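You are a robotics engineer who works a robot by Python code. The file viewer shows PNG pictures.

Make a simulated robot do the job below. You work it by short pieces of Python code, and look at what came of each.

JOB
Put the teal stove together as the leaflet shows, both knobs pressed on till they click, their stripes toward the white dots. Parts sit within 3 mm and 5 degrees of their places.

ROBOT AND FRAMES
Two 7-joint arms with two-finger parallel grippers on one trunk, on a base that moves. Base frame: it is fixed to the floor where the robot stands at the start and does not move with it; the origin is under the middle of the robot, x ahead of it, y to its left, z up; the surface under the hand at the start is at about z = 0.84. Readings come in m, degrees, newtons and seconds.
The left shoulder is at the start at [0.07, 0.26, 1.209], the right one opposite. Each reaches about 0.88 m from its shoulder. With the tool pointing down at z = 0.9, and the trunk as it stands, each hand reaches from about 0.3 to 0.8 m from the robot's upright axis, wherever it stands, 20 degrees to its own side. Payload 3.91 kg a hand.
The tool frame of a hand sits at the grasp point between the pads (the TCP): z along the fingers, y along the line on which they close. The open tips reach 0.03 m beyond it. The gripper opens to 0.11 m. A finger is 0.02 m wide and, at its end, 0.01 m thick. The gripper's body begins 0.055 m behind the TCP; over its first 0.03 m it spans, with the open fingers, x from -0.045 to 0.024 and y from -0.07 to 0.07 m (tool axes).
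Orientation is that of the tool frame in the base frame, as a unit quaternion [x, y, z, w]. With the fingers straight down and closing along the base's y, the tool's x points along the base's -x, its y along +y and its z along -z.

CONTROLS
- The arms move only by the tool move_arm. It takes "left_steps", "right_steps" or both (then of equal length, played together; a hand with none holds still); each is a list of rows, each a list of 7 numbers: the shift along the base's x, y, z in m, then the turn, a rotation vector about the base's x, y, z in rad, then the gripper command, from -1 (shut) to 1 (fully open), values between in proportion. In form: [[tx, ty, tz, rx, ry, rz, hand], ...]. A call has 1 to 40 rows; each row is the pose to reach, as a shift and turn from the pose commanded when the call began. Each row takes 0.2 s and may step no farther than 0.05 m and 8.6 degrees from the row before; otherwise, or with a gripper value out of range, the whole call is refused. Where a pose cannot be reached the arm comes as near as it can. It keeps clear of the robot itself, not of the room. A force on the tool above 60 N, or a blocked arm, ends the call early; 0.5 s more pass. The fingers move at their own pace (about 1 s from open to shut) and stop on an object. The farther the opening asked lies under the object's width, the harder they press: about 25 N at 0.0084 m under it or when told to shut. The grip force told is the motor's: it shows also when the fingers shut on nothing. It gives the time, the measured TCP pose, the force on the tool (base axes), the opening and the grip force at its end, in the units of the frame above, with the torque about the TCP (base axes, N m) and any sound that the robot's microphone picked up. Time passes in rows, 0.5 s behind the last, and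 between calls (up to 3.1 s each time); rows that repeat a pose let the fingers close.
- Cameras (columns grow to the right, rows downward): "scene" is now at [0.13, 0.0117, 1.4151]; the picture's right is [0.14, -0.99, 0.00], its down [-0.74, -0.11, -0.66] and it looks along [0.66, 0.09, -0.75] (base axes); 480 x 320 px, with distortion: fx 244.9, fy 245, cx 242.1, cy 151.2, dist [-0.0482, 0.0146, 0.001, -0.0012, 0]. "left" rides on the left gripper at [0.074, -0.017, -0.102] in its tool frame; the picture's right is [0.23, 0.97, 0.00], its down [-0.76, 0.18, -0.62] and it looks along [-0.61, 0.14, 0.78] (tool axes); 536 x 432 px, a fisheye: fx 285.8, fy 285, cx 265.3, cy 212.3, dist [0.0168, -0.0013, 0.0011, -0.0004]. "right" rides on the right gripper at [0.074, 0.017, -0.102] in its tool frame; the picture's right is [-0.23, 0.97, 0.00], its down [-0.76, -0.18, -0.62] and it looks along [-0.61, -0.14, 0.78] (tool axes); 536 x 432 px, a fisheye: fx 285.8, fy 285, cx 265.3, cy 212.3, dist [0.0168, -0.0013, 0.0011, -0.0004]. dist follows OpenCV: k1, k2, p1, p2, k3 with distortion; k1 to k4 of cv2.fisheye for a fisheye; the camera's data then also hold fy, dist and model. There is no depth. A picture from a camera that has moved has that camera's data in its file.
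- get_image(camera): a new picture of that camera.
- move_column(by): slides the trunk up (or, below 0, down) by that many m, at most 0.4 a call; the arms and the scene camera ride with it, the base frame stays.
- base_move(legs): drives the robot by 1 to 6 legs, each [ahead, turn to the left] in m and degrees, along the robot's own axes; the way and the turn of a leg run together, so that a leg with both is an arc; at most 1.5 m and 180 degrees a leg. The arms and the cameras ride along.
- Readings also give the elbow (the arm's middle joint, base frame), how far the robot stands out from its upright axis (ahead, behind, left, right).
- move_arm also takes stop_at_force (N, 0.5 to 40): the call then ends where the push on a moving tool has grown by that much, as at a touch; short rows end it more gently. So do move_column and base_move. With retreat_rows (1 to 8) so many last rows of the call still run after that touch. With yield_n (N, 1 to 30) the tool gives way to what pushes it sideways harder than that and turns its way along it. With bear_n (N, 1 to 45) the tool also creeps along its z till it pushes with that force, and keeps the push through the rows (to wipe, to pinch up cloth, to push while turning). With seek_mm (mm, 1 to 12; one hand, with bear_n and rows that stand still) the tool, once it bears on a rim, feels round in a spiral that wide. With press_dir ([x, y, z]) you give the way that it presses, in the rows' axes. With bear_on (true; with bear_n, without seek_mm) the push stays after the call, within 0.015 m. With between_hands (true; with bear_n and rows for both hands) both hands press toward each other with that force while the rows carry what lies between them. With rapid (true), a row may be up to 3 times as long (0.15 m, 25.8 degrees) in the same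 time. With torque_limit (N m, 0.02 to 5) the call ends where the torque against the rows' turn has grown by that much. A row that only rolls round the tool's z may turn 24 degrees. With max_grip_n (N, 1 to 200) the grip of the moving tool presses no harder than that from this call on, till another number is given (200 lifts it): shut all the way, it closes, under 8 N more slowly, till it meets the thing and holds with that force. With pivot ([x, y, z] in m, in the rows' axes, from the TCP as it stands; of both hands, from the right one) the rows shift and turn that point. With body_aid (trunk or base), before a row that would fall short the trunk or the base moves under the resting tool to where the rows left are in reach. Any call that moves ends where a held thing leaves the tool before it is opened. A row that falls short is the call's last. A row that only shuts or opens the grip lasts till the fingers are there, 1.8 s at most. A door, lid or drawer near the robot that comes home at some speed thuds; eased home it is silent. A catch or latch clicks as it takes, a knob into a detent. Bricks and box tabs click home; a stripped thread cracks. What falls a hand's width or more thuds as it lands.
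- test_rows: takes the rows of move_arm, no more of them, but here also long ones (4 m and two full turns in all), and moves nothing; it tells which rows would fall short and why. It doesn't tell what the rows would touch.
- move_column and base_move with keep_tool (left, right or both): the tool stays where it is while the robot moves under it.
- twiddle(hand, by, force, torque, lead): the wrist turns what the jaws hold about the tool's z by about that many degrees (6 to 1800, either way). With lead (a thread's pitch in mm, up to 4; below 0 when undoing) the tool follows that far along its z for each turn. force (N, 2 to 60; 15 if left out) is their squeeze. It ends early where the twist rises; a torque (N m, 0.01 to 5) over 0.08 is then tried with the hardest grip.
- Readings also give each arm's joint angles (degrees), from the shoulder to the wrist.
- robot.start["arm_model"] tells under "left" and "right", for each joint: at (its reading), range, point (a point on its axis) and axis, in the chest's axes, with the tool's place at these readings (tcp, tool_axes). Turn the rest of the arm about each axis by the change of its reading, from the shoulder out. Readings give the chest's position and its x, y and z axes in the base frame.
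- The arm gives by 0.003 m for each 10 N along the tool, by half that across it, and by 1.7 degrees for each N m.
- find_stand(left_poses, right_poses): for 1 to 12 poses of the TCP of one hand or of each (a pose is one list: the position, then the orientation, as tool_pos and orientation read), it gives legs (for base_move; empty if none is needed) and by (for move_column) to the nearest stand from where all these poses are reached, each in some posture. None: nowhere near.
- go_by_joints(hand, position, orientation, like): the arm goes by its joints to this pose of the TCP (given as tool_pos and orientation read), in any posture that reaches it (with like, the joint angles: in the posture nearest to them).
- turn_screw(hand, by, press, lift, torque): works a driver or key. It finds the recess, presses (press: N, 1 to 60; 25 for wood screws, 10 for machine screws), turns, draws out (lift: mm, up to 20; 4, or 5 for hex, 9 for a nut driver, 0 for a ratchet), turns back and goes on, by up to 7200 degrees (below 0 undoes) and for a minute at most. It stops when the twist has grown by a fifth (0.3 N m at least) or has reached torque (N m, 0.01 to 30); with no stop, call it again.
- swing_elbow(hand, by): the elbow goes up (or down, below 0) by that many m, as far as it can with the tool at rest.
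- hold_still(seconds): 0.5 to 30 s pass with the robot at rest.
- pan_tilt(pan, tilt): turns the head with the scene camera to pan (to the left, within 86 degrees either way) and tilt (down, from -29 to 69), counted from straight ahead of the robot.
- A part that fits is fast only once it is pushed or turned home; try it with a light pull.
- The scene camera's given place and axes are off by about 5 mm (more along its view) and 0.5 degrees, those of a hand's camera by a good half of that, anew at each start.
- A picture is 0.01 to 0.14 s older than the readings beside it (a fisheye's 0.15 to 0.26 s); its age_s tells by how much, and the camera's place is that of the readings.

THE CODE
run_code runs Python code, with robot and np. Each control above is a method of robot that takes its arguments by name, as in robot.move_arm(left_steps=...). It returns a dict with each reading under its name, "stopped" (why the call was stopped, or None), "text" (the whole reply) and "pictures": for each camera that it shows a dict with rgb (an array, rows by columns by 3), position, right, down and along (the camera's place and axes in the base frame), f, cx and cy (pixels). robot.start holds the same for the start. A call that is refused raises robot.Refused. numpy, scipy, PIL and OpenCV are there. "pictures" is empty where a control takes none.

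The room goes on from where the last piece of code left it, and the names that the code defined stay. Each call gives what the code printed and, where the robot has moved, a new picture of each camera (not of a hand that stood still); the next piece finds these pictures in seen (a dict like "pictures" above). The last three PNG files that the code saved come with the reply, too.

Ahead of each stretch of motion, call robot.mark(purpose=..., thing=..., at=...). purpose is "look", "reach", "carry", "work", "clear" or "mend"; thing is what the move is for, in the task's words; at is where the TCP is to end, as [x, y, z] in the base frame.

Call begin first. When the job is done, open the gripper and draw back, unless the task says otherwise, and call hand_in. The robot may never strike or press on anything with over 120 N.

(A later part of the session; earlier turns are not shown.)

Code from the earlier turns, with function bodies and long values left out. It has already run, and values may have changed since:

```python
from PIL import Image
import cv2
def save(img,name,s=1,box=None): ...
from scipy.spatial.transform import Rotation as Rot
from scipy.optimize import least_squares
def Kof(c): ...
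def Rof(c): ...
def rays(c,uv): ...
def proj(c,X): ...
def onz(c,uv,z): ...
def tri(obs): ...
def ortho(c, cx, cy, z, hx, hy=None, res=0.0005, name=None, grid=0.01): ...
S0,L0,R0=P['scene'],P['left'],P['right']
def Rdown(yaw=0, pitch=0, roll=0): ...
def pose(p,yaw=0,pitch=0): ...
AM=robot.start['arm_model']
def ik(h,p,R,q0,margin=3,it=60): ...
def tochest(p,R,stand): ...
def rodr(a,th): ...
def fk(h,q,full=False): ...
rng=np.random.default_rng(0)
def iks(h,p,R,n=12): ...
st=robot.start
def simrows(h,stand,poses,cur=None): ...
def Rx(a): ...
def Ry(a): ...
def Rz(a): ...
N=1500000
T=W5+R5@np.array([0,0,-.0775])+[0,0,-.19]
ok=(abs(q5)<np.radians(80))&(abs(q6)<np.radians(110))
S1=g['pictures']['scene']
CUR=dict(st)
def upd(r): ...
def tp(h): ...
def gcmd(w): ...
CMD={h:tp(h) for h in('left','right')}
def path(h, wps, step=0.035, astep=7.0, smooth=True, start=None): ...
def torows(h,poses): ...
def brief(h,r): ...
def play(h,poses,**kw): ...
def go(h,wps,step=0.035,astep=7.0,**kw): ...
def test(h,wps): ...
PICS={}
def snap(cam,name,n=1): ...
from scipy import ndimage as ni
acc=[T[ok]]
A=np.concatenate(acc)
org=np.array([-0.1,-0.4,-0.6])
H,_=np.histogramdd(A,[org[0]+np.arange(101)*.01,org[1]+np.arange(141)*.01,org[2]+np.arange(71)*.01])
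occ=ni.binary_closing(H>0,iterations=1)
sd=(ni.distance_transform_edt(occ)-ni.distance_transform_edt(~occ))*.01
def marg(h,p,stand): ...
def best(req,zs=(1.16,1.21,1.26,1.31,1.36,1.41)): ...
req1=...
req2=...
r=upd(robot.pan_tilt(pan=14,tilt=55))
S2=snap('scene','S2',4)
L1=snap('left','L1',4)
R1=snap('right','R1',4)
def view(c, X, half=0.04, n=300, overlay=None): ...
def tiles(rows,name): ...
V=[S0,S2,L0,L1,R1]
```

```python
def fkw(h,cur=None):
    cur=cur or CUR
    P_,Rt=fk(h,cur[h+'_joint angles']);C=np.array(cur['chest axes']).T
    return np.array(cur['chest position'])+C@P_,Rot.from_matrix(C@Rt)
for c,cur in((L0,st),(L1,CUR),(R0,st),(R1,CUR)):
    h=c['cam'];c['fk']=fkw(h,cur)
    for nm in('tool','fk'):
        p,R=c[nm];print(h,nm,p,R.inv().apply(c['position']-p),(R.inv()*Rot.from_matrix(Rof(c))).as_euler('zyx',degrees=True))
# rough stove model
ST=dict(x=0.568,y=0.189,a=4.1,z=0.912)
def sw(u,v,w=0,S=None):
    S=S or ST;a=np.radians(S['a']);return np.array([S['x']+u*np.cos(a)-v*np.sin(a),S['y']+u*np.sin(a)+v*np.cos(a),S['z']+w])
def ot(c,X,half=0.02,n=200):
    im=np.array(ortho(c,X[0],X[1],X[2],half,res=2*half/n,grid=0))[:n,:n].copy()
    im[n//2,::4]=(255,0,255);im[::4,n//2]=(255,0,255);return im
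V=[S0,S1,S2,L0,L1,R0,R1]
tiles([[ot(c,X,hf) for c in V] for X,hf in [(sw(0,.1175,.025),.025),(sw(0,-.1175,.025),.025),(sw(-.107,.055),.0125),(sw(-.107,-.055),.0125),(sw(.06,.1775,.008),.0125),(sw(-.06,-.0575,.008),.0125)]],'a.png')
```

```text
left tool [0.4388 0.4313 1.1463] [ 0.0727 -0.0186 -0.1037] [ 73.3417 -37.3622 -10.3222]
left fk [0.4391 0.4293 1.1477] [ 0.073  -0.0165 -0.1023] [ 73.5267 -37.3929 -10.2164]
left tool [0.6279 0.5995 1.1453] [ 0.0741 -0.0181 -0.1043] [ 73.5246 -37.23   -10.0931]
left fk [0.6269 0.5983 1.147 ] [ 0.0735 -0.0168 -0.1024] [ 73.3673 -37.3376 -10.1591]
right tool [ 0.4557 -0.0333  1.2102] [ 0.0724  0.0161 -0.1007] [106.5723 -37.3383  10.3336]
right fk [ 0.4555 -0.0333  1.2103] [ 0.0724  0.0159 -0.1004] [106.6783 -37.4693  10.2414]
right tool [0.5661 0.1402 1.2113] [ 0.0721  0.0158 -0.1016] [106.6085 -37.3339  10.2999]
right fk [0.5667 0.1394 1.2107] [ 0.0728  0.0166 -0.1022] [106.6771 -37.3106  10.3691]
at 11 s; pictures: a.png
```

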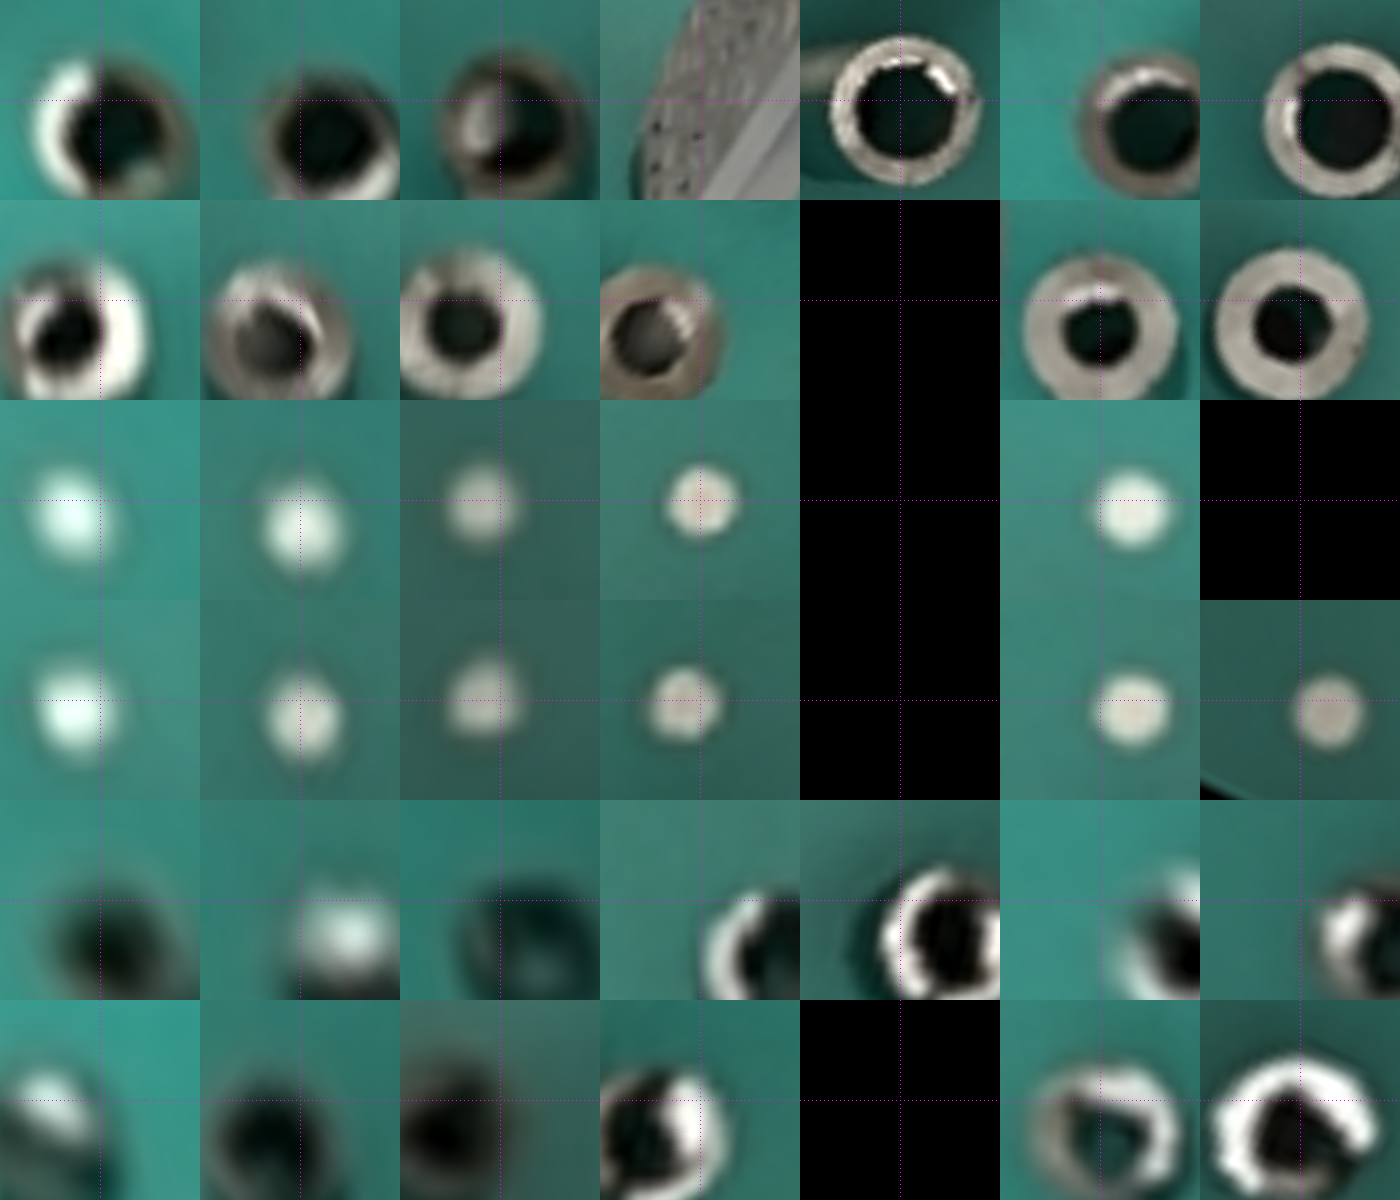

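```python
from scipy.optimize import minimize
def samp(c,X):
    uv=proj(c,X).astype(np.float32)
    if '_f' not in c: c['_f']=cv2.resize(np.asarray(c['rgb']).astype(np.float32),None,fx=4,fy=4,interpolation=cv2.INTER_CUBIC)
    co=[(uv[:,1]+.5)*4-.5,(uv[:,0]+.5)*4-.5]
    return np.stack([ni.map_coordinates(c['_f'][...,k],co,order=1,mode='nearest') for k in range(3)],1)
def circ(X,r,n=120,a0=0,a1=360,R=None):
    a=np.radians(np.linspace(a0,a1,n,endpoint=False));v=np.c_[np.cos(a),np.sin(a),0*a]*r
    return np.array(X)+(v if R is None else R.apply(v))
def fitc(c,X,r,srch=0.008,dr=0.0015,a0=0,a1=360,mode='edge',wd=0.006,R=None):
    X=np.array(X,float);e=0.6*np.linalg.norm(X-c['position'])/c['f']
    Rm=R or Rot.identity()
    def sc(v):
        C=X+Rm.apply([v[0],v[1],0]);rr=r+np.clip(v[2],-dr,dr)
        if mode=='edge':
            d=samp(c,circ(C,rr+e,72,a0,a1,R))-samp(c,circ(C,rr-e,72,a0,a1,R))
            d=np.c_[d.mean(1),2*(d[:,0]-d[:,1]),2*(d[:,0]-d[:,2])]
            return -np.sqrt(np.linalg.norm(d,axis=1)+2).mean()
        return np.mean([np.minimum(samp(c,circ(C,rr+k*wd/2,120,a0,a1,R))[:,0],110).mean() for k in(-1,-.5,0,.5,1)])
    stp=max(e,srch/10);g=np.arange(-srch,srch+1e-9,stp)
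    cand=sorted([(sc((a,b,0)),a,b) for a in g for b in g])[:2]
    res=min([minimize(lambda v:sc(v/1000),[a*1000,b*1000,0],method='Nelder-Mead',options=dict(xatol=.02,fatol=1e-3,initial_simplex=np.array([a*1000,b*1000,0])+np.r_[np.zeros((1,3)),np.eye(3)*.6])) for _,a,b in cand],key=lambda s:s.fun)
    v=res.x/1000
    return X+Rm.apply([v[0],v[1],0]),r+float(np.clip(v[2],-dr,dr))
def otc(c,X,r,half,n=200):
    im=np.array(ortho(c,X[0],X[1],X[2],half,res=2*half/n,grid=0))[:n,:n].copy()
    for rr in np.atleast_1d(r):
      for p in circ((0,0,0),rr,60):
        i,j=int(round(n/2-p[0]/half*n/2)),int(round(n/2-p[1]/half*n/2))
        if 0<=i<n and 0<=j<n: im[i,j]=(255,0,255)
    return im
FE={'sockL':(sw(-.003,.114,.02),.019,'S0 S1 S2 L1 R0 R1'),'sockR':(sw(-.003,-.115,.02),.019,'S0 S1 S2 L0 R0 R1'),
'dotL':(sw(-.107,.055),.004,'S0 S1 S2 L0 R0'),'dotR':(sw(-.107,-.055),.004,'S0 S1 S2 L0 R0 R1'),
'holeB':((.772,.657,.848),.021,'S0 S2 L1 R1'),'holeA':((.798,.302,.848),.021,'S0 S1 S2'),
'ringL':((.497,.60,.865),.085,'S0 S1 S2 L0'),'ringR':((.52,-.215,.865),.085,'S0 S2 R0 R1')}
OBS={};rows=[]
for k,(X,r_,vs) in FE.items():
    row=[]
    for v in vs.split():
        ring=k.startswith('ring')
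        C,rr=fitc(PICS[v],X,r_,srch=0.02 if ring else 0.01,mode='dark' if ring else 'edge',dr=.006 if ring else .0015)
        OBS[(v,k)]=proj(PICS[v],C)[0];print(k,v,C,round(rr,4));row.append(otc(PICS[v],C,rr,r_*1.3+.003,180))
    rows.append(row)
tiles(rows,'a.png')
```

```text
sockL S0 [0.5553 0.3061 0.932 ] 0.0196
sockL S1 [0.5527 0.3015 0.932 ] 0.0192
sockL S2 [0.5563 0.3037 0.932 ] 0.0191
sockL L1 [0.5571 0.3003 0.932 ] 0.0188
sockL R0 [0.5554 0.2976 0.932 ] 0.0192
sockL R1 [0.5553 0.2979 0.932 ] 0.0194
sockR S0 [0.5723 0.0805 0.932 ] 0.0192
sockR S1 [0.5711 0.0774 0.932 ] 0.0192
sockR S2 [0.5733 0.0793 0.932 ] 0.0195
sockR L0 [0.57   0.0788 0.932 ] 0.0187
sockR R0 [0.5715 0.0732 0.932 ] 0.0194
sockR R1 [0.571  0.0727 0.932 ] 0.0194
dotL S0 [0.4555 0.2398 0.912 ] 0.004
dotL S1 [0.4538 0.2359 0.912 ] 0.0042
dotL S2 [0.4568 0.2385 0.912 ] 0.0038
dotL L0 [0.4572 0.2359 0.912 ] 0.0039
dotL R0 [0.4561 0.2321 0.912 ] 0.0041
dotR S0 [0.4639 0.1296 0.912 ] 0.004
dotR S1 [0.4628 0.1259 0.912 ] 0.0041
dotR S2 [0.4651 0.1286 0.912 ] 0.0039
dotR L0 [0.4648 0.1284 0.912 ] 0.004
dotR R0 [0.464  0.1223 0.912 ] 0.0041
dotR R1 [0.4638 0.123  0.912 ] 0.0041
holeB S0 [0.7751 0.6683 0.848 ] 0.0195
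holeB S2 [0.7779 0.6687 0.848 ] 0.0205
holeB L1 [0.7782 0.6586 0.848 ] 0.0199
holeB R1 [0.7797 0.656  0.848 ] 0.0196
holeA S0 [0.7987 0.3023 0.848 ] 0.0203
holeA S1 [0.7945 0.2974 0.848 ] 0.0196
holeA S2 [0.8005 0.3024 0.848 ] 0.02
ringL S0 [0.5015 0.6087 0.865 ] 0.0835
ringL S1 [0.4983 0.6021 0.865 ] 0.0827
ringL S2 [0.5028 0.6062 0.865 ] 0.0833
ringL L0 [0.5045 0.5956 0.865 ] 0.0818
ringR S0 [ 0.5187 -0.2109  0.865 ] 0.0824
ringR S2 [ 0.5197 -0.2103  0.865 ] 0.0824
ringR R0 [ 0.5173 -0.2189  0.865 ] 0.0827
ringR R1 [ 0.5165 -0.2195  0.865 ] 0.0829
at 11 s; pictures: a.png
```

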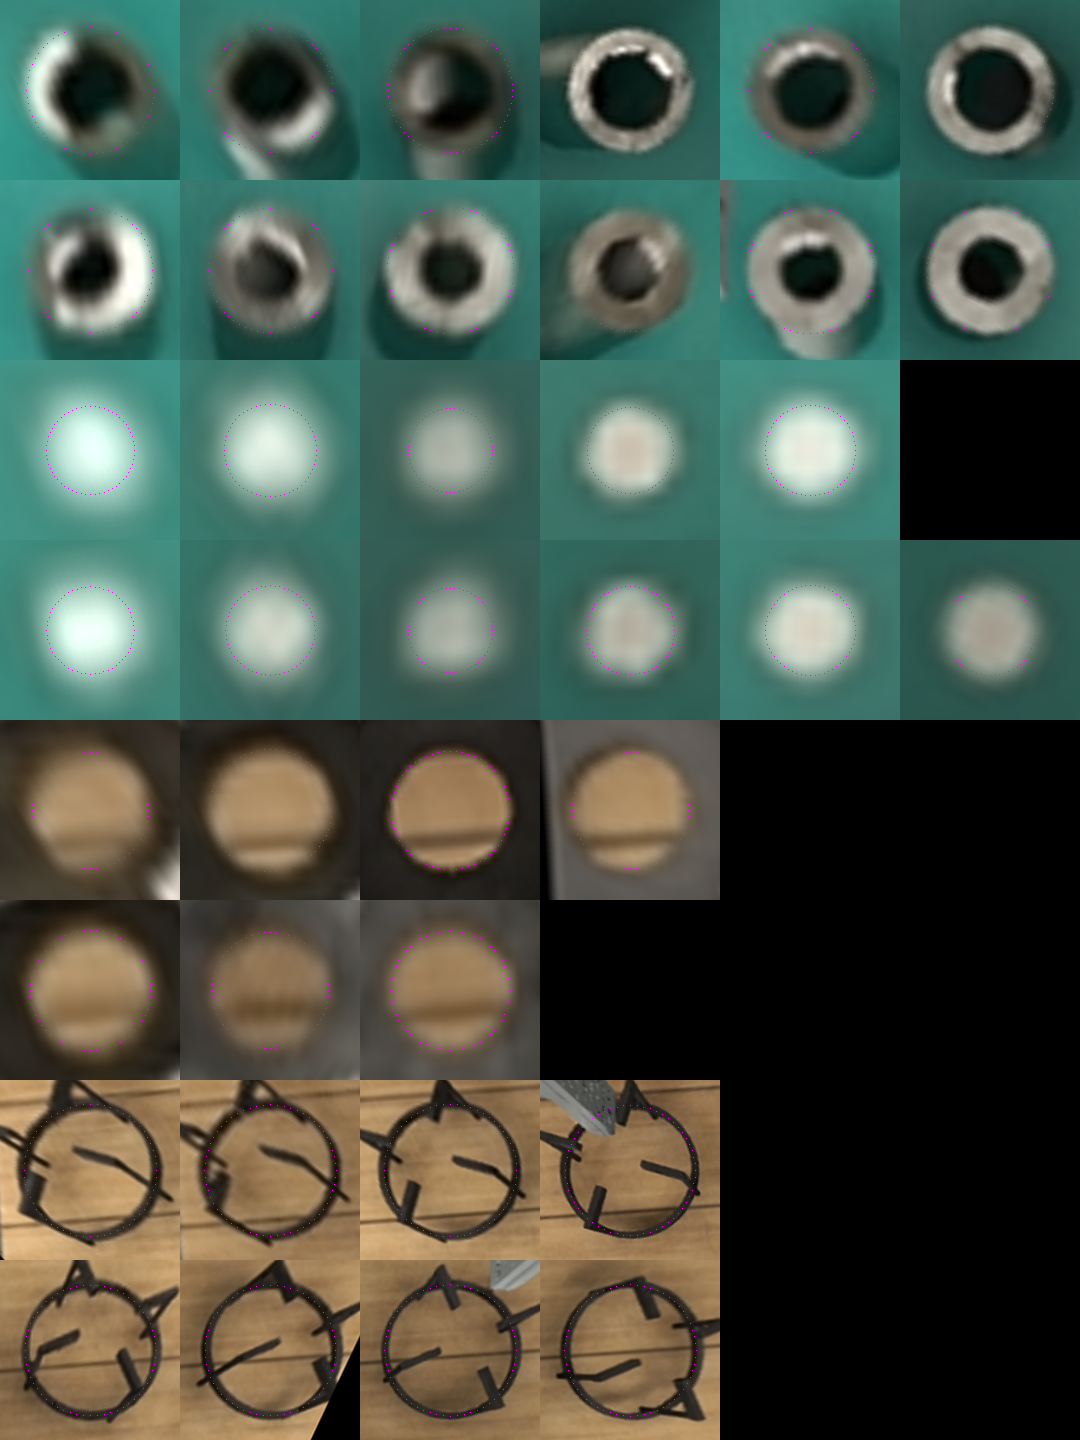

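```python
MP={'left':np.array([.0735,-.0169,-.102]),'right':np.array([.0735,.0169,-.102])}
MR={'left':Rot.from_euler('zyx',[73.4,-37.35,-10.25],degrees=True),'right':Rot.from_euler('zyx',[106.6,-37.35,10.25],degrees=True)}
CAL={k:np.zeros(6) for k in('scene','left','right')}
def prep(c):
    if 'p0' in c: return
    c['p0']=np.array(c['position']);c['R0']=Rot.from_matrix(Rof(c));c['d']=np.zeros(6);h=c['cam']
    if h!='scene':
        if 'fk' not in c: c['fk']=fkw(h)
        Rt=Rot.concatenate([c['R0']*MR[h].inv(),c['tool'][1],c['fk'][1]]).mean()
        c['T0']=((c['p0']-Rt.apply(MP[h])+c['tool'][0]+c['fk'][0])/3,Rt)
def setcam(c,cal=None,d=None):
    h=c['cam'];cal=CAL[h] if cal is None else cal;d=c['d'] if d is None else d
    if h=='scene':
        R=Rot.from_rotvec(d[3:])*c['R0'];p=c['p0']+d[:3]+R.apply(cal[:3]);R=R*Rot.from_rotvec(cal[3:])
    else:
        Rt=Rot.from_rotvec(d[3:])*c['T0'][1];pt=c['T0'][0]+d[:3];c['T']=(pt,Rt)
        p=pt+Rt.apply(MP[h]+cal[:3]);R=Rt*MR[h]*Rot.from_rotvec(cal[3:])
    M=R.as_matrix();c['position']=p;c['right'],c['down'],c['along']=M.T
for c in PICS.values(): prep(c)
_snap=snap
def snap(cam,name,n=3):
    c=_snap(cam,name,n);prep(c);setcam(c);return c
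PT3={k:np.array(v[0],float) for k,v in FE.items()}
SAMEZ=[('dotL','dotR'),('sockL','sockR'),('holeA','holeB'),('ringL','ringR')]
WOBS={};EXTRA=[]
def ba(verbose=True):
    vs=sorted({v for v,k in OBS});ks=sorted({k for v,k in OBS});cs=list(CAL)
    x0=np.r_[np.concatenate([CAL[h] for h in cs]),np.concatenate([PICS[v]['d'] for v in vs]),np.concatenate([PT3[k] for k in ks])]
    byv={v:[k for k in ks if (v,k) in OBS] for v in vs};P0={k:PT3[k].copy() for k in ks}
    def unp(x):
        for i,h in enumerate(cs): CAL[h]=x[6*i:6*i+6].copy()
        for i,v in enumerate(vs): PICS[v]['d']=x[18+6*i:24+6*i].copy();setcam(PICS[v])
        o=18+6*len(vs)
        for i,k in enumerate(ks): PT3[k]=x[o+3*i:o+3*i+3].copy()
    def f(x):
        unp(x);r=[]
        for v in vs:
            c=PICS[v];e=(proj(c,[PT3[k] for k in byv[v]])-[OBS[v,k] for k in byv[v]])/0.25*np.array([WOBS.get((v,k),1) for k in byv[v]])[:,None]
            e=e.ravel();r+=[e/np.sqrt(np.sqrt(1+(e/2)**2)),c['d'][:3]/(.001 if c['cam']=='scene' else .0006),c['d'][3:]/(.003 if c['cam']=='scene' else .0012)]
        for h in cs: r+=[CAL[h][:3]/(.005 if h=='scene' else .002),CAL[h][3:]/(.007 if h=='scene' else .004)]
        r.append([(PT3[a][2]-PT3[b][2])/.0002 for a,b in SAMEZ if a in ks and b in ks])
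        r.append([(PT3[k][2]-P0[k][2])/.03 for k in ks])
        for e in EXTRA: r.append(np.ravel(e()))
        return np.concatenate(r)
    s=least_squares(f,x0,x_scale=1e-3,max_nfev=25);unp(s.x)
    for c in PICS.values(): setcam(c)
    sd_=np.sqrt(np.diag(np.linalg.inv(s.jac.T@s.jac)))
    for i,h in enumerate(cs): print(h,(CAL[h]*1000).round(1),'+-',(sd_[6*i:6*i+6]*1000).round(1))
    if verbose:
        o=18+6*len(vs)
        for i,k in enumerate(ks): print(k,PT3[k],(sd_[o+3*i:o+3*i+3]*1000).round(1),{v:round(float(np.linalg.norm(proj(PICS[v],PT3[k])[0]-OBS[v,k])),1) for v in vs if (v,k) in OBS})
        print({v:(PICS[v]['d']*1000).round(1).tolist() for v in vs})
ba()
```

```text
scene [0.5 1.9 2.7 1.  9.2 2.9] +- [1.6 2.2 1.6 3.3 2.5 2.5]
left [ 1.3  0.4 -3.3 -0.6 -2.5 -0.9] +- [1.5 1.6 1.5 3.3 2.7 2.3]
right [-1.7 -0.3  2.6 -0.4 -0.3  0.1] +- [1.5 1.3 1.5 3.1 2.1 2.1]
dotL [0.4574 0.2329 0.9098] [1.5 1.3 1.8] {'L0': 0.1, 'R0': 0.0, 'S0': 0.0, 'S1': 0.0, 'S2': 0.0}
dotR [0.4652 0.123  0.9098] [1.5 1.3 1.8] {'L0': 0.1, 'R0': 0.1, 'R1': 0.1, 'S0': 0.0, 'S1': 0.1, 'S2': 0.0}
holeA [0.8056 0.2938 0.8414] [2.3 1.7 2.6] {'S0': 0.1, 'S1': 0.1, 'S2': 0.0}
holeB [0.7832 0.6604 0.8414] [2.3 2.3 2.6] {'L1': 0.0, 'R1': 0.0, 'S0': 0.1, 'S2': 0.1}
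ringL [0.5046 0.5971 0.8638] [1.9 2.5 2.3] {'L0': 0.0, 'S0': 0.0, 'S1': 0.1, 'S2': 0.0}
ringR [ 0.5179 -0.2181  0.8638] [1.8 1.9 2.3] {'R0': 0.1, 'R1': 0.0, 'S0': 0.1, 'S2': 0.1}
sockL [0.5562 0.2973 0.9311] [1.5 1.4 1.8] {'L1': 0.1, 'R0': 0.0, 'R1': 0.0, 'S0': 0.0, 'S1': 0.1, 'S2': 0.1}
sockR [0.572  0.0733 0.9311] [1.5 1.3 1.8] {'L0': 0.1, 'R0': 0.1, 'R1': 0.1, 'S0': 0.1, 'S1': 0.1, 'S2': 0.1}
{'L0': [0.1, 0.0, 0.2, -0.3, -0.2, 0.2], 'L1': [-0.2, 0.1, 0.1, 0.1, 0.1, -0.3], 'R0': [0.1, 0.0, -0.1, 0.2, -0.1, -0.3], 'R1': [0.0, -0.1, -0.2, -0.2, 0.0, 0.3], 'S0': [-0.2, -0.3, 0.2, -0.6, 0.1, -0.5], 'S1': [-0.2, 0.1, -0.2, 0.9, 0.5, -0.2], 'S2': [0.2, 0.1, -0.1, -1.3, -0.1, -0.5]}
at 11 s; pictures: none, as the robot has not moved
```

```python
def multi(k,X,r_,vs,srch=0.008,dr=0.002,add=False,half=None,n=180,**kw):
    row=[];ob=[];rs=[]
    for v in vs.split():
        C,rr=fitc(PICS[v],X,r_,srch=srch,dr=dr,**kw);uv=proj(PICS[v],C)[0];ob.append((PICS[v],uv));rs.append((rr,C))
        if add: OBS[(v,k)]=uv
        row.append(otc(PICS[v],C,rr,half or r_*1.3+.003,n))
    if len(ob)>1:
        Y,res=tri(ob)
        print(k,Y,'r',np.array([rr*np.linalg.norm(Y-c['position'])/np.linalg.norm(C-c['position']) for (rr,C),(c,_) in zip(rs,ob)]),'res',[round(float(np.linalg.norm(e)),1) for e in res])
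    else: Y=C;print(k,C,round(rr,4))
    if add and k not in PT3: PT3[k]=Y
    return row
rows=[multi('rimB',(.783,.660,.86),.064,'S0 S2 L1',dr=.004),multi('botB',(.783,.660,.842),.044,'S0 S2 L1 R1',dr=.004),
multi('rimA',(.805,.294,.86),.064,'S0 S1 S2',dr=.004),
multi('bodyLtop',(.695,.535,.882),.027,'S0 S2 L0 L1 R0 R1',dr=.003),
multi('crownLtop',(.751,.437,.856),.027,'S0 S2 L1 R0 R1',dr=.003),
multi('bodyStop',(.70,-.218,.88),.019,'S0 S2 R0',dr=.003),
multi('crownStop',(.697,-.13,.855),.02,'S0 S2 R0',dr=.003),
multi('capL',(.73,-.31,.848),.03,'S0 S2 R0',dr=.003)+multi('capS',(.875,-.288,.848),.024,'S0 R0',dr=.003)]
tiles(rows,'a.png')
```

```text
rimB [0.7834 0.6603 0.8548] r [0.0653 0.0655 0.0652] res [0.1, 0.1, 0.4]
botB [0.7821 0.6604 0.8426] r [0.0467 0.0452 0.0455 0.048 ] res [0.2, 0.3, 0.5, 0.6]
rimA [0.8033 0.293  0.857 ] r [0.0642 0.0654 0.0658] res [0.1, 0.2, 0.1]
bodyLtop [0.6983 0.5343 0.8797] r [0.0274 0.0276 0.0279 0.028  0.0286 0.0279] res [0.2, 0.1, 0.4, 0.3, 0.2, 0.3]
crownLtop [0.761  0.4418 0.8475] r [0.03   0.0303 0.0297 0.0297 0.0263] res [1.4, 1.3, 1.7, 1.9, 3.4]
bodyStop [ 0.6989 -0.2163  0.8799] r [0.0199 0.0196 0.0199] res [0.0, 0.2, 0.2]
crownStop [ 0.7006 -0.1339  0.8395] r [0.0189 0.0212 0.0197] res [1.1, 0.4, 1.4]
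capL [ 0.7261 -0.3094  0.8507] r [0.0308 0.0312 0.0309] res [0.1, 0.1, 0.1]
capS [ 0.8521 -0.2774  0.8661] r [0.0241 0.0208] res [0.4, 0.4]
at 11 s; pictures: a.png
```

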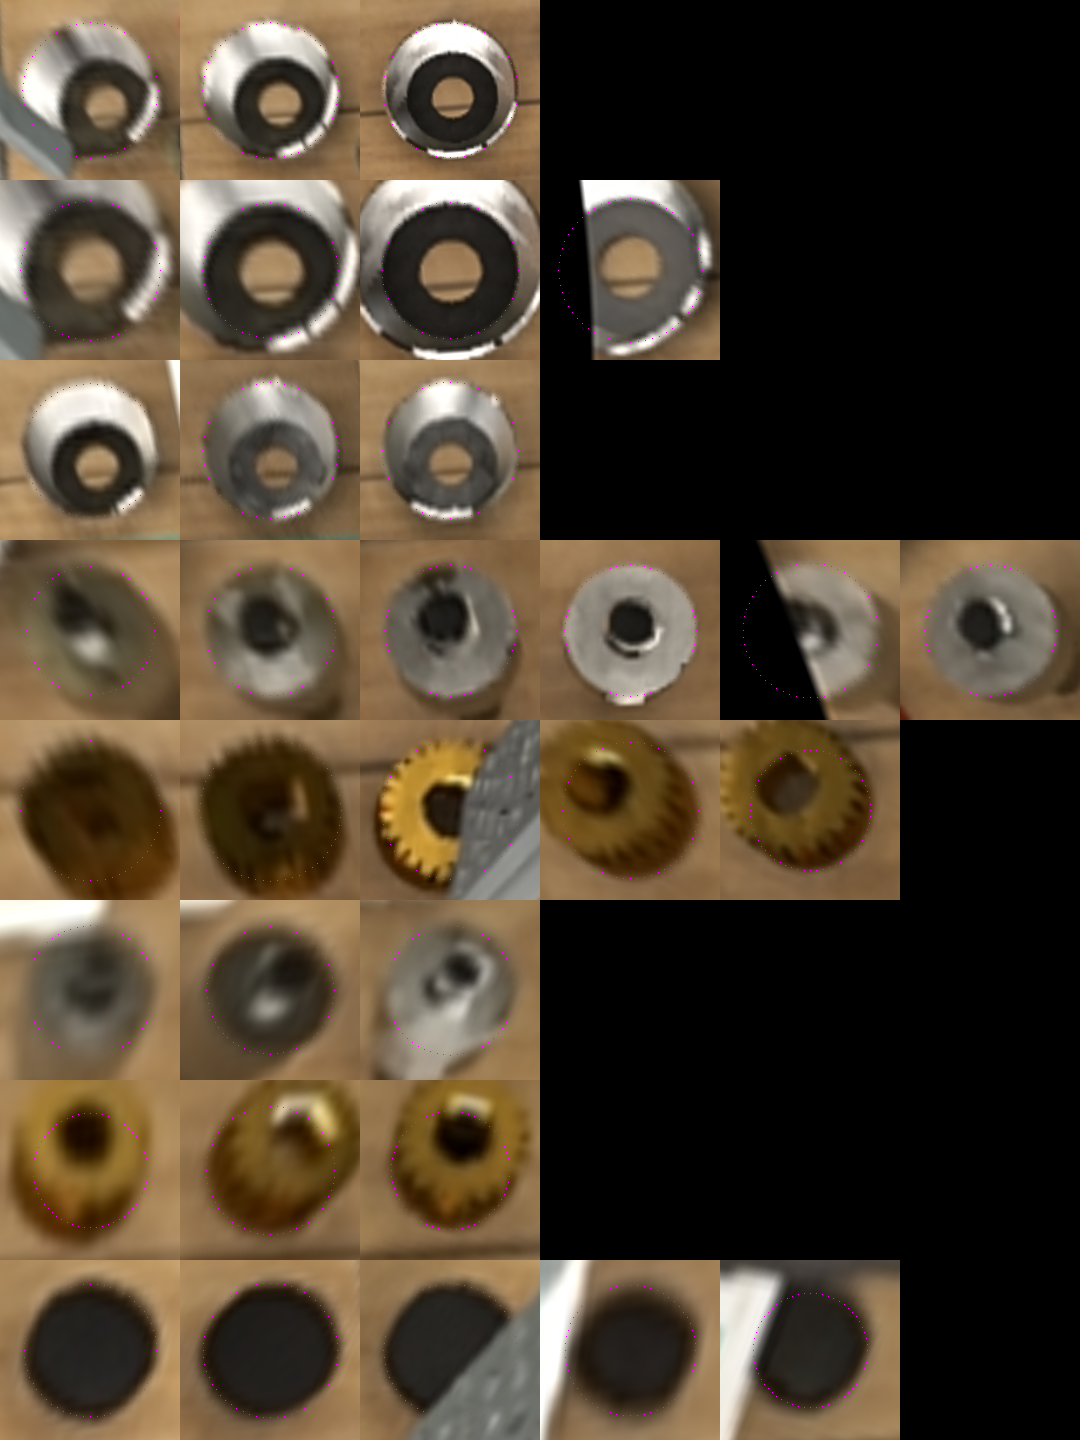

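```python
def planeview(c,O,ex,ey,hx,hy,res,grid=0.01):
    O,ex,ey=map(np.array,(O,ex,ey));us=np.arange(-hx,hx,res);vs=np.arange(-hy,hy,res);U,V=np.meshgrid(us,vs)
    uv=proj(c,O+U.reshape(-1,1)*ex+V.reshape(-1,1)*ey).astype(np.float32)
    im=cv2.remap(np.asarray(c['rgb']).astype(np.uint8),uv[:,0].reshape(U.shape),uv[:,1].reshape(U.shape),cv2.INTER_CUBIC)
    if grid:
        for k in range(-int(hx/grid),int(hx/grid)+1):
            j=int(round((k*grid+hx)/res))
            if 0<=j<im.shape[1]: im[::(2 if k==0 else 6),j]=(255,0,255)
        for k in range(-int(hy/grid),int(hy/grid)+1):
            j=int(round((k*grid+hy)/res))
            if 0<=j<im.shape[0]: im[j,::(2 if k==0 else 6)]=(255,0,255)
    return im
p,R=R0['T'];M=R.as_matrix()
a=planeview(S0,p+R.apply([0.0,0,-.05]),-M[:,1],M[:,2],.1,.11,.0003)
b=planeview(S0,p+R.apply([0.024,0,-.05]),-M[:,1],M[:,2],.1,.11,.0003)
tiles([[a,b]],'a.png')
p,R=L1['T'];M=R.as_matrix()
tiles([[planeview(L1,p+R.apply([0,s*.055,0]),M[:,0],M[:,2],.03,.05,.00015) for s in(-1,1)]+[planeview(L1,p+R.apply([0.01,s*.055,0]),M[:,1],M[:,2],.025,.05,.00015) for s in(-1,1)]],'b.png')
save(S1['rgb'],'c.png',8,(225,0,325,140))
```

```text
at 11 s; pictures: a.png, b.png, c.png
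```

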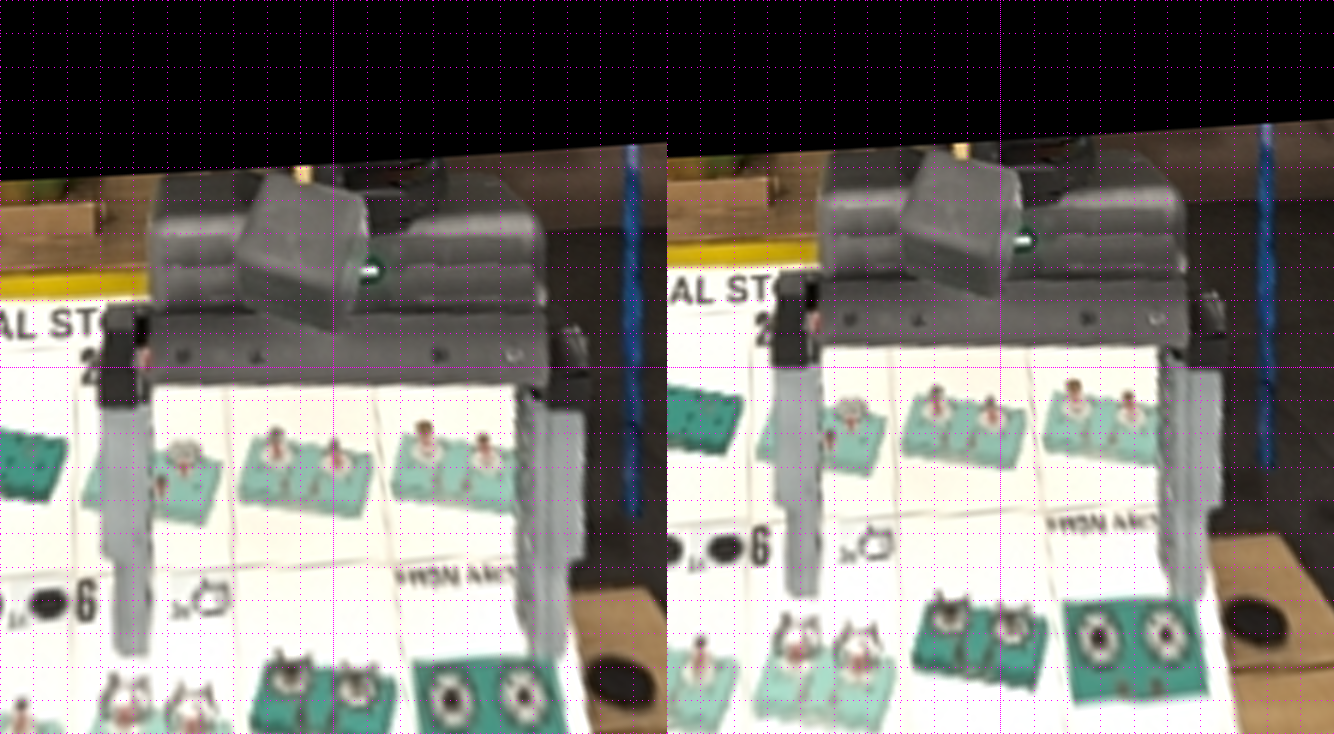

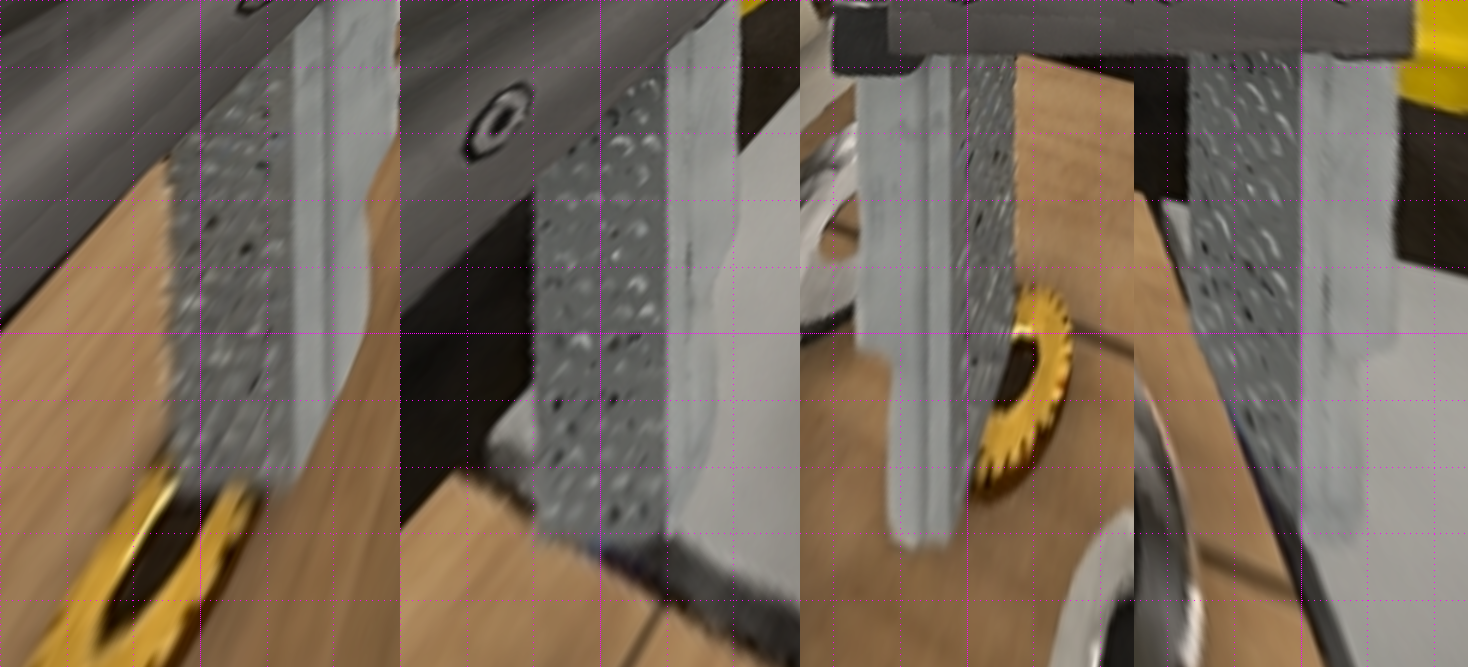

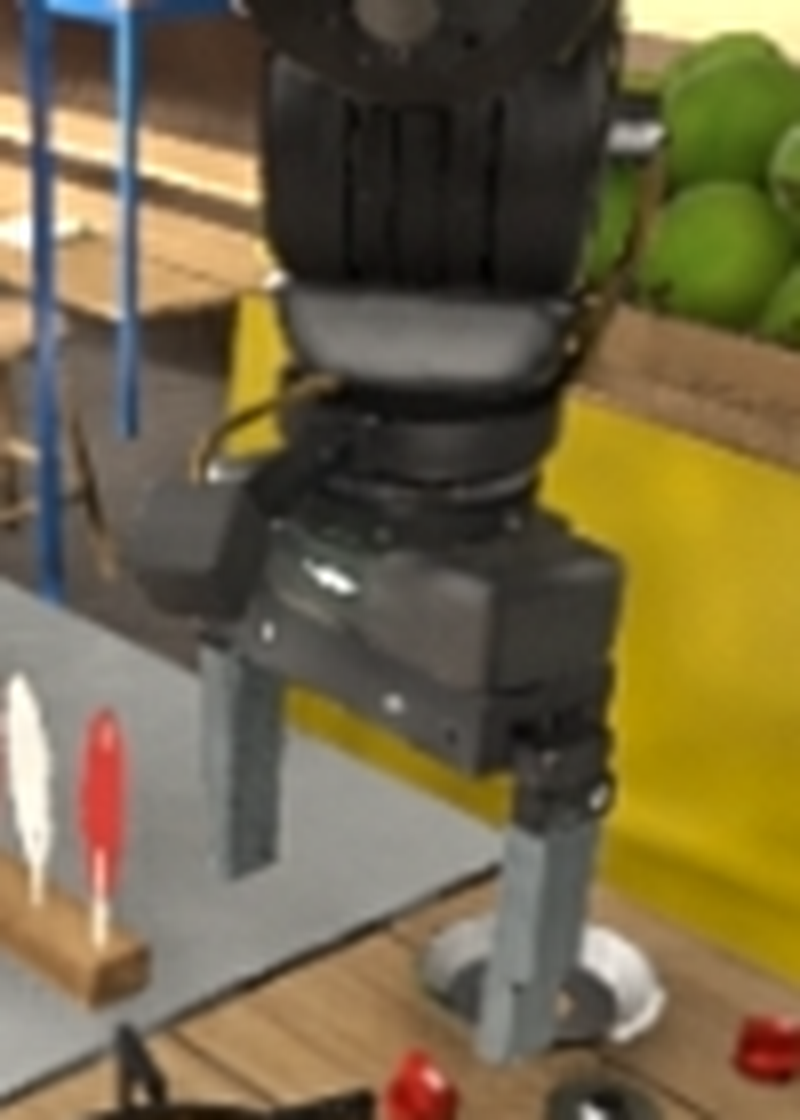

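```python
def stand_now(): 
    C=np.array(CUR['chest axes']);p=CUR['chest position'];return (p[0],p[1],np.degrees(np.arctan2(C[0,1],C[0,0])),p[2])
def traypose(c,az,tilt=52,flip=False,rt=0.057,zt=0.009,back=0.0):
    # c: tray centre on its support; tip midpoint at radius rt and height zt
    R=Rdown(az-90,0,-tilt)
    if flip: R=R*Rot.from_euler('z',180,degrees=True)
    a=np.radians(az);tip=np.array(c)+[rt*np.cos(a),rt*np.sin(a),zt]
    return tip-R.apply([0,0,0.03+back]),R
TA=(.8045,.2935,.84);TB=(.783,.6603,.84);BL=(.5562,.2973,.91);BR=(.572,.0733,.91)
print(traypose(TA,80)[1].apply([0,0,1]))
def sols(h,p,R,stand=None,n=30,show=5):
    o=iks(h,*tochest(p,R.as_matrix(),stand or stand_now()),n=n)
    g=[q for e,q in o if e<.001];rg=np.array(AM[h]['range'])
    if not g: return 'none %.3f %s'%(o[0][0],o[0][1].round())
    g.sort(key=lambda q:q[2]);out=[]
    for q in g:
        if not out or abs(q-out[-1]).max()>20: out.append(q)
    return [q.round().astype(int).tolist() for q in out]
for flip in(False,True):
    for n,c,az in(('A',TA,80),('R',BR,94),('R',BR,120),('B',TB,165),('L',BL,94),('L',BL,120)):
        print(flip,n,az,sols('left',*traypose(c,az,52,flip)))
for n,p,y in(('k2',(.835,.55,.885),-200),('k1',(.668,.62,.885),-285),('spL',(.43,.231,.96),-176),('spR',(.438,.121,.96),-176)):
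    print(n,sols('left',np.array(p),Rdown(y)))
```

```text
[-0.1368 -0.776  -0.6157]
False A 80 [[68, 18, -139, 9, 65, 74, -145], [81, 29, -113, 45, -31, 59, 132], [77, 20, -102, 23, -62, 62, 103], [62, -1, 36, 30, 57, -112, -72], [63, 13, 56, 5, -65, -90, 35]]
False R 94 [[56, 27, -64, 118, -56, -23, 169], [42, 17, -40, 117, -78, -28, 165]]
False R 120 [[63, 18, -80, 131, -64, -59, -147], [23, 0, -64, 130, 81, -94, 32], [10, -9, -47, 131, 56, -93, 33], [1, -19, -35, 131, 35, -93, 35]]
False B 165 [[-10, 76, -14, 108, -15, -20, 169], [-7, 47, 21, 106, -53, -28, 152], [4, 30, 39, 103, -76, -37, 143], [30, 4, 47, 103, 81, -112, -39], [39, -5, 65, 107, 48, -105, -26], [48, -9, 83, 108, 14, -103, -10], [55, -9, 97, 108, -13, -103, 2], [62, -7, 110, 107, -37, -105, 13], [97, 28, 138, 103, 81, -39, -148]]
False L 94 [[106, 60, -143, 132, -4, -1, 157], [88, 66, -115, 132, -20, -1, 157], [53, 67, -69, 132, -40, -1, 157], [36, 62, -43, 132, -53, -1, 157], [22, 45, -11, 132, -81, -1, 156], [-63, 144, 0, 132, 33, -1, 157]]
False L 120 none 0.034 [  82.   64. -124.  141.    0.  -31.  161.]
True A 80 [[84, 27, -144, 47, 26, 59, -3], [67, 18, -137, 7, 65, 77, 35], [85, 29, -136, 50, 10, 59, -16], [83, 30, -122, 49, -16, 59, -36], [77, 17, -105, 17, -65, 66, -80], [73, 6, 53, 6, 64, -91, 98]]
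True R 94 [[94, 24, -122, 120, -8, -19, 0], [77, 30, -96, 119, -30, -20, -5], [55, 26, -63, 118, -57, -23, -11], [43, 18, -41, 117, -77, -27, -15]]
True R 120 [[106, 1, -139, 131, -1, -58, 38], [84, 16, -108, 131, -36, -59, 35], [62, 17, -78, 130, -65, -59, 33], [23, 0, -64, 130, 81, -94, -148], [51, 14, -63, 130, -81, -60, 32], [0, -20, -33, 131, 32, -93, -145]]
True B 165 [[98, 82, -144, 108, 8, -20, 0], [53, 85, -92, 108, 1, -19, -3], [25, 84, -60, 108, -3, -19, -5], [8, 82, -40, 108, -6, -20, -7], [-13, 68, 0, 108, -26, -21, -16], [0, 35, 34, 104, -69, -34, -35], [30, 4, 47, 103, 81, -112, 141], [48, -9, 82, 108, 15, -103, 169], [61, -7, 109, 107, -35, -104, -168], [71, 2, 129, 104, -74, -110, -151], [98, 30, 140, 103, 78, -38, 31]]
True L 94 [[101, 62, -135, 132, -9, -1, -23], [75, 68, -97, 132, -28, -1, -23], [55, 67, -71, 132, -39, -1, -23], [34, 60, -39, 132, -56, -1, -23], [24, 50, -18, 132, -73, -1, -24], [-63, 138, 7, 132, 25, -1, -23]]
True L 120 none 0.034 [  82.   64. -124.  141.    0.  -31.  -19.]
k2 [[100, 26, -144, 56, -50, 34, -62], [91, 28, -115, 43, -73, 18, -82], [87, 2, 101, 36, 81, 7, 40], [98, 3, 135, 54, 55, 31, 15]]
k1 [[86, 61, -96, 99, -81, -3, -148], [-57, 144, 5, 105, -24, 13, -130], [-63, 130, 29, 103, -48, 9, -138], [88, -9, 99, 99, 81, -3, -95]]
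spL [[131, -15, -129, 134, -29, 2, 58], [117, -6, -114, 134, -53, 2, 59], [103, -2, -99, 134, -74, 3, 59]]
spR [[122, -20, -118, 114, -43, 14, 55], [102, -14, -98, 111, -76, 7, 49]]
at 11 s; pictures: none, as the robot has not moved
```

```python
def cyl(c,r,z0,z1):
    return np.concatenate([circ((c[0],c[1],z),r,36) for z in np.linspace(z0,z1,4)]+[circ((c[0],c[1],z1),r/2,12)])
def seg(a,b,n=30): return np.linspace(a,b,n)
ST=dict(x=.5641,y=.1853,a=4.04,z=.91)
tiles([[planeview(c,(0.69,0.6,z),(0,-1,0),(-1,0,0),.28,.28,.0008,grid=.05) for c,z in((L1,.86),(S2,.86))]],'a.png')
print('corners',[ (Rot.from_euler('z',-4.04,degrees=True).apply(onz(S2,uv,.91)-sw(0,0))).round(3) for uv in((172,229.5),(187,131),(356,131.5),(389,229.5))])
print('leaf',tri([(S0,(215,29.5)),(S2,(278.5,14.5))]),tri([(S2,(272,127)),(R1,(325.5,142.5)),(L1,(43,143))]),tri([(S2,(408.5,128.5)),(R0,(208.5,227.5)),(S0,(338.5,132))]))
print('feather',tri([(S2,(14,110)),(L1,(466,114)),(S1,(238,89))]),tri([(S2,(46,145)),(L1,(414,78))]))
tiles([[planeview(c,X,(0,-1,0),(-1,0,0),.025,.025,.00017) for c in(L1,L0,R1,S2)] for X in((.669,.6175,.87),(.835,.548,.87))],'b.png')
tiles([[planeview(c,(*PT3['ringL'][:2],.897),(0,-1,0),(-1,0,0),.11,.11,.00045) for c in(L1,L0,S2)],[planeview(c,(*PT3['ringR'][:2],.897),(0,-1,0),(-1,0,0),.11,.11,.00045) for c in(R1,R0,S0)]],'c.png')
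```

```text
corners [array([-0.16,  0.22, -0.  ]), array([ 0.097,  0.222, -0.   ]), array([ 0.098, -0.223,  0.   ]), array([-0.162, -0.223, -0.   ])]
leaf (array([0.8884, 0.1948, 1.1012]), [array([ 0., -0.]), array([-0.,  0.])]) (array([0.7357, 0.1853, 0.8417]), [array([-0.1, -0.3]), array([-0.3, -0.1]), array([ 0.1, -0.2])]) (array([ 0.7592, -0.2346,  0.8445]), [array([-0.2,  0.3]), array([-0.8,  0.2]), array([-0.4, -0.2])])
feather (array([0.6083, 0.8079, 0.9971]), [array([-0.9,  0.3]), array([-2.4,  0.7]), array([-0.2, -0.3])]) (array([0.5998, 0.8056, 0.8714]), [array([ 0.1, -0. ]), array([ 0.1, -0.1])])
at 11 s; pictures: a.png, b.png, c.png
```

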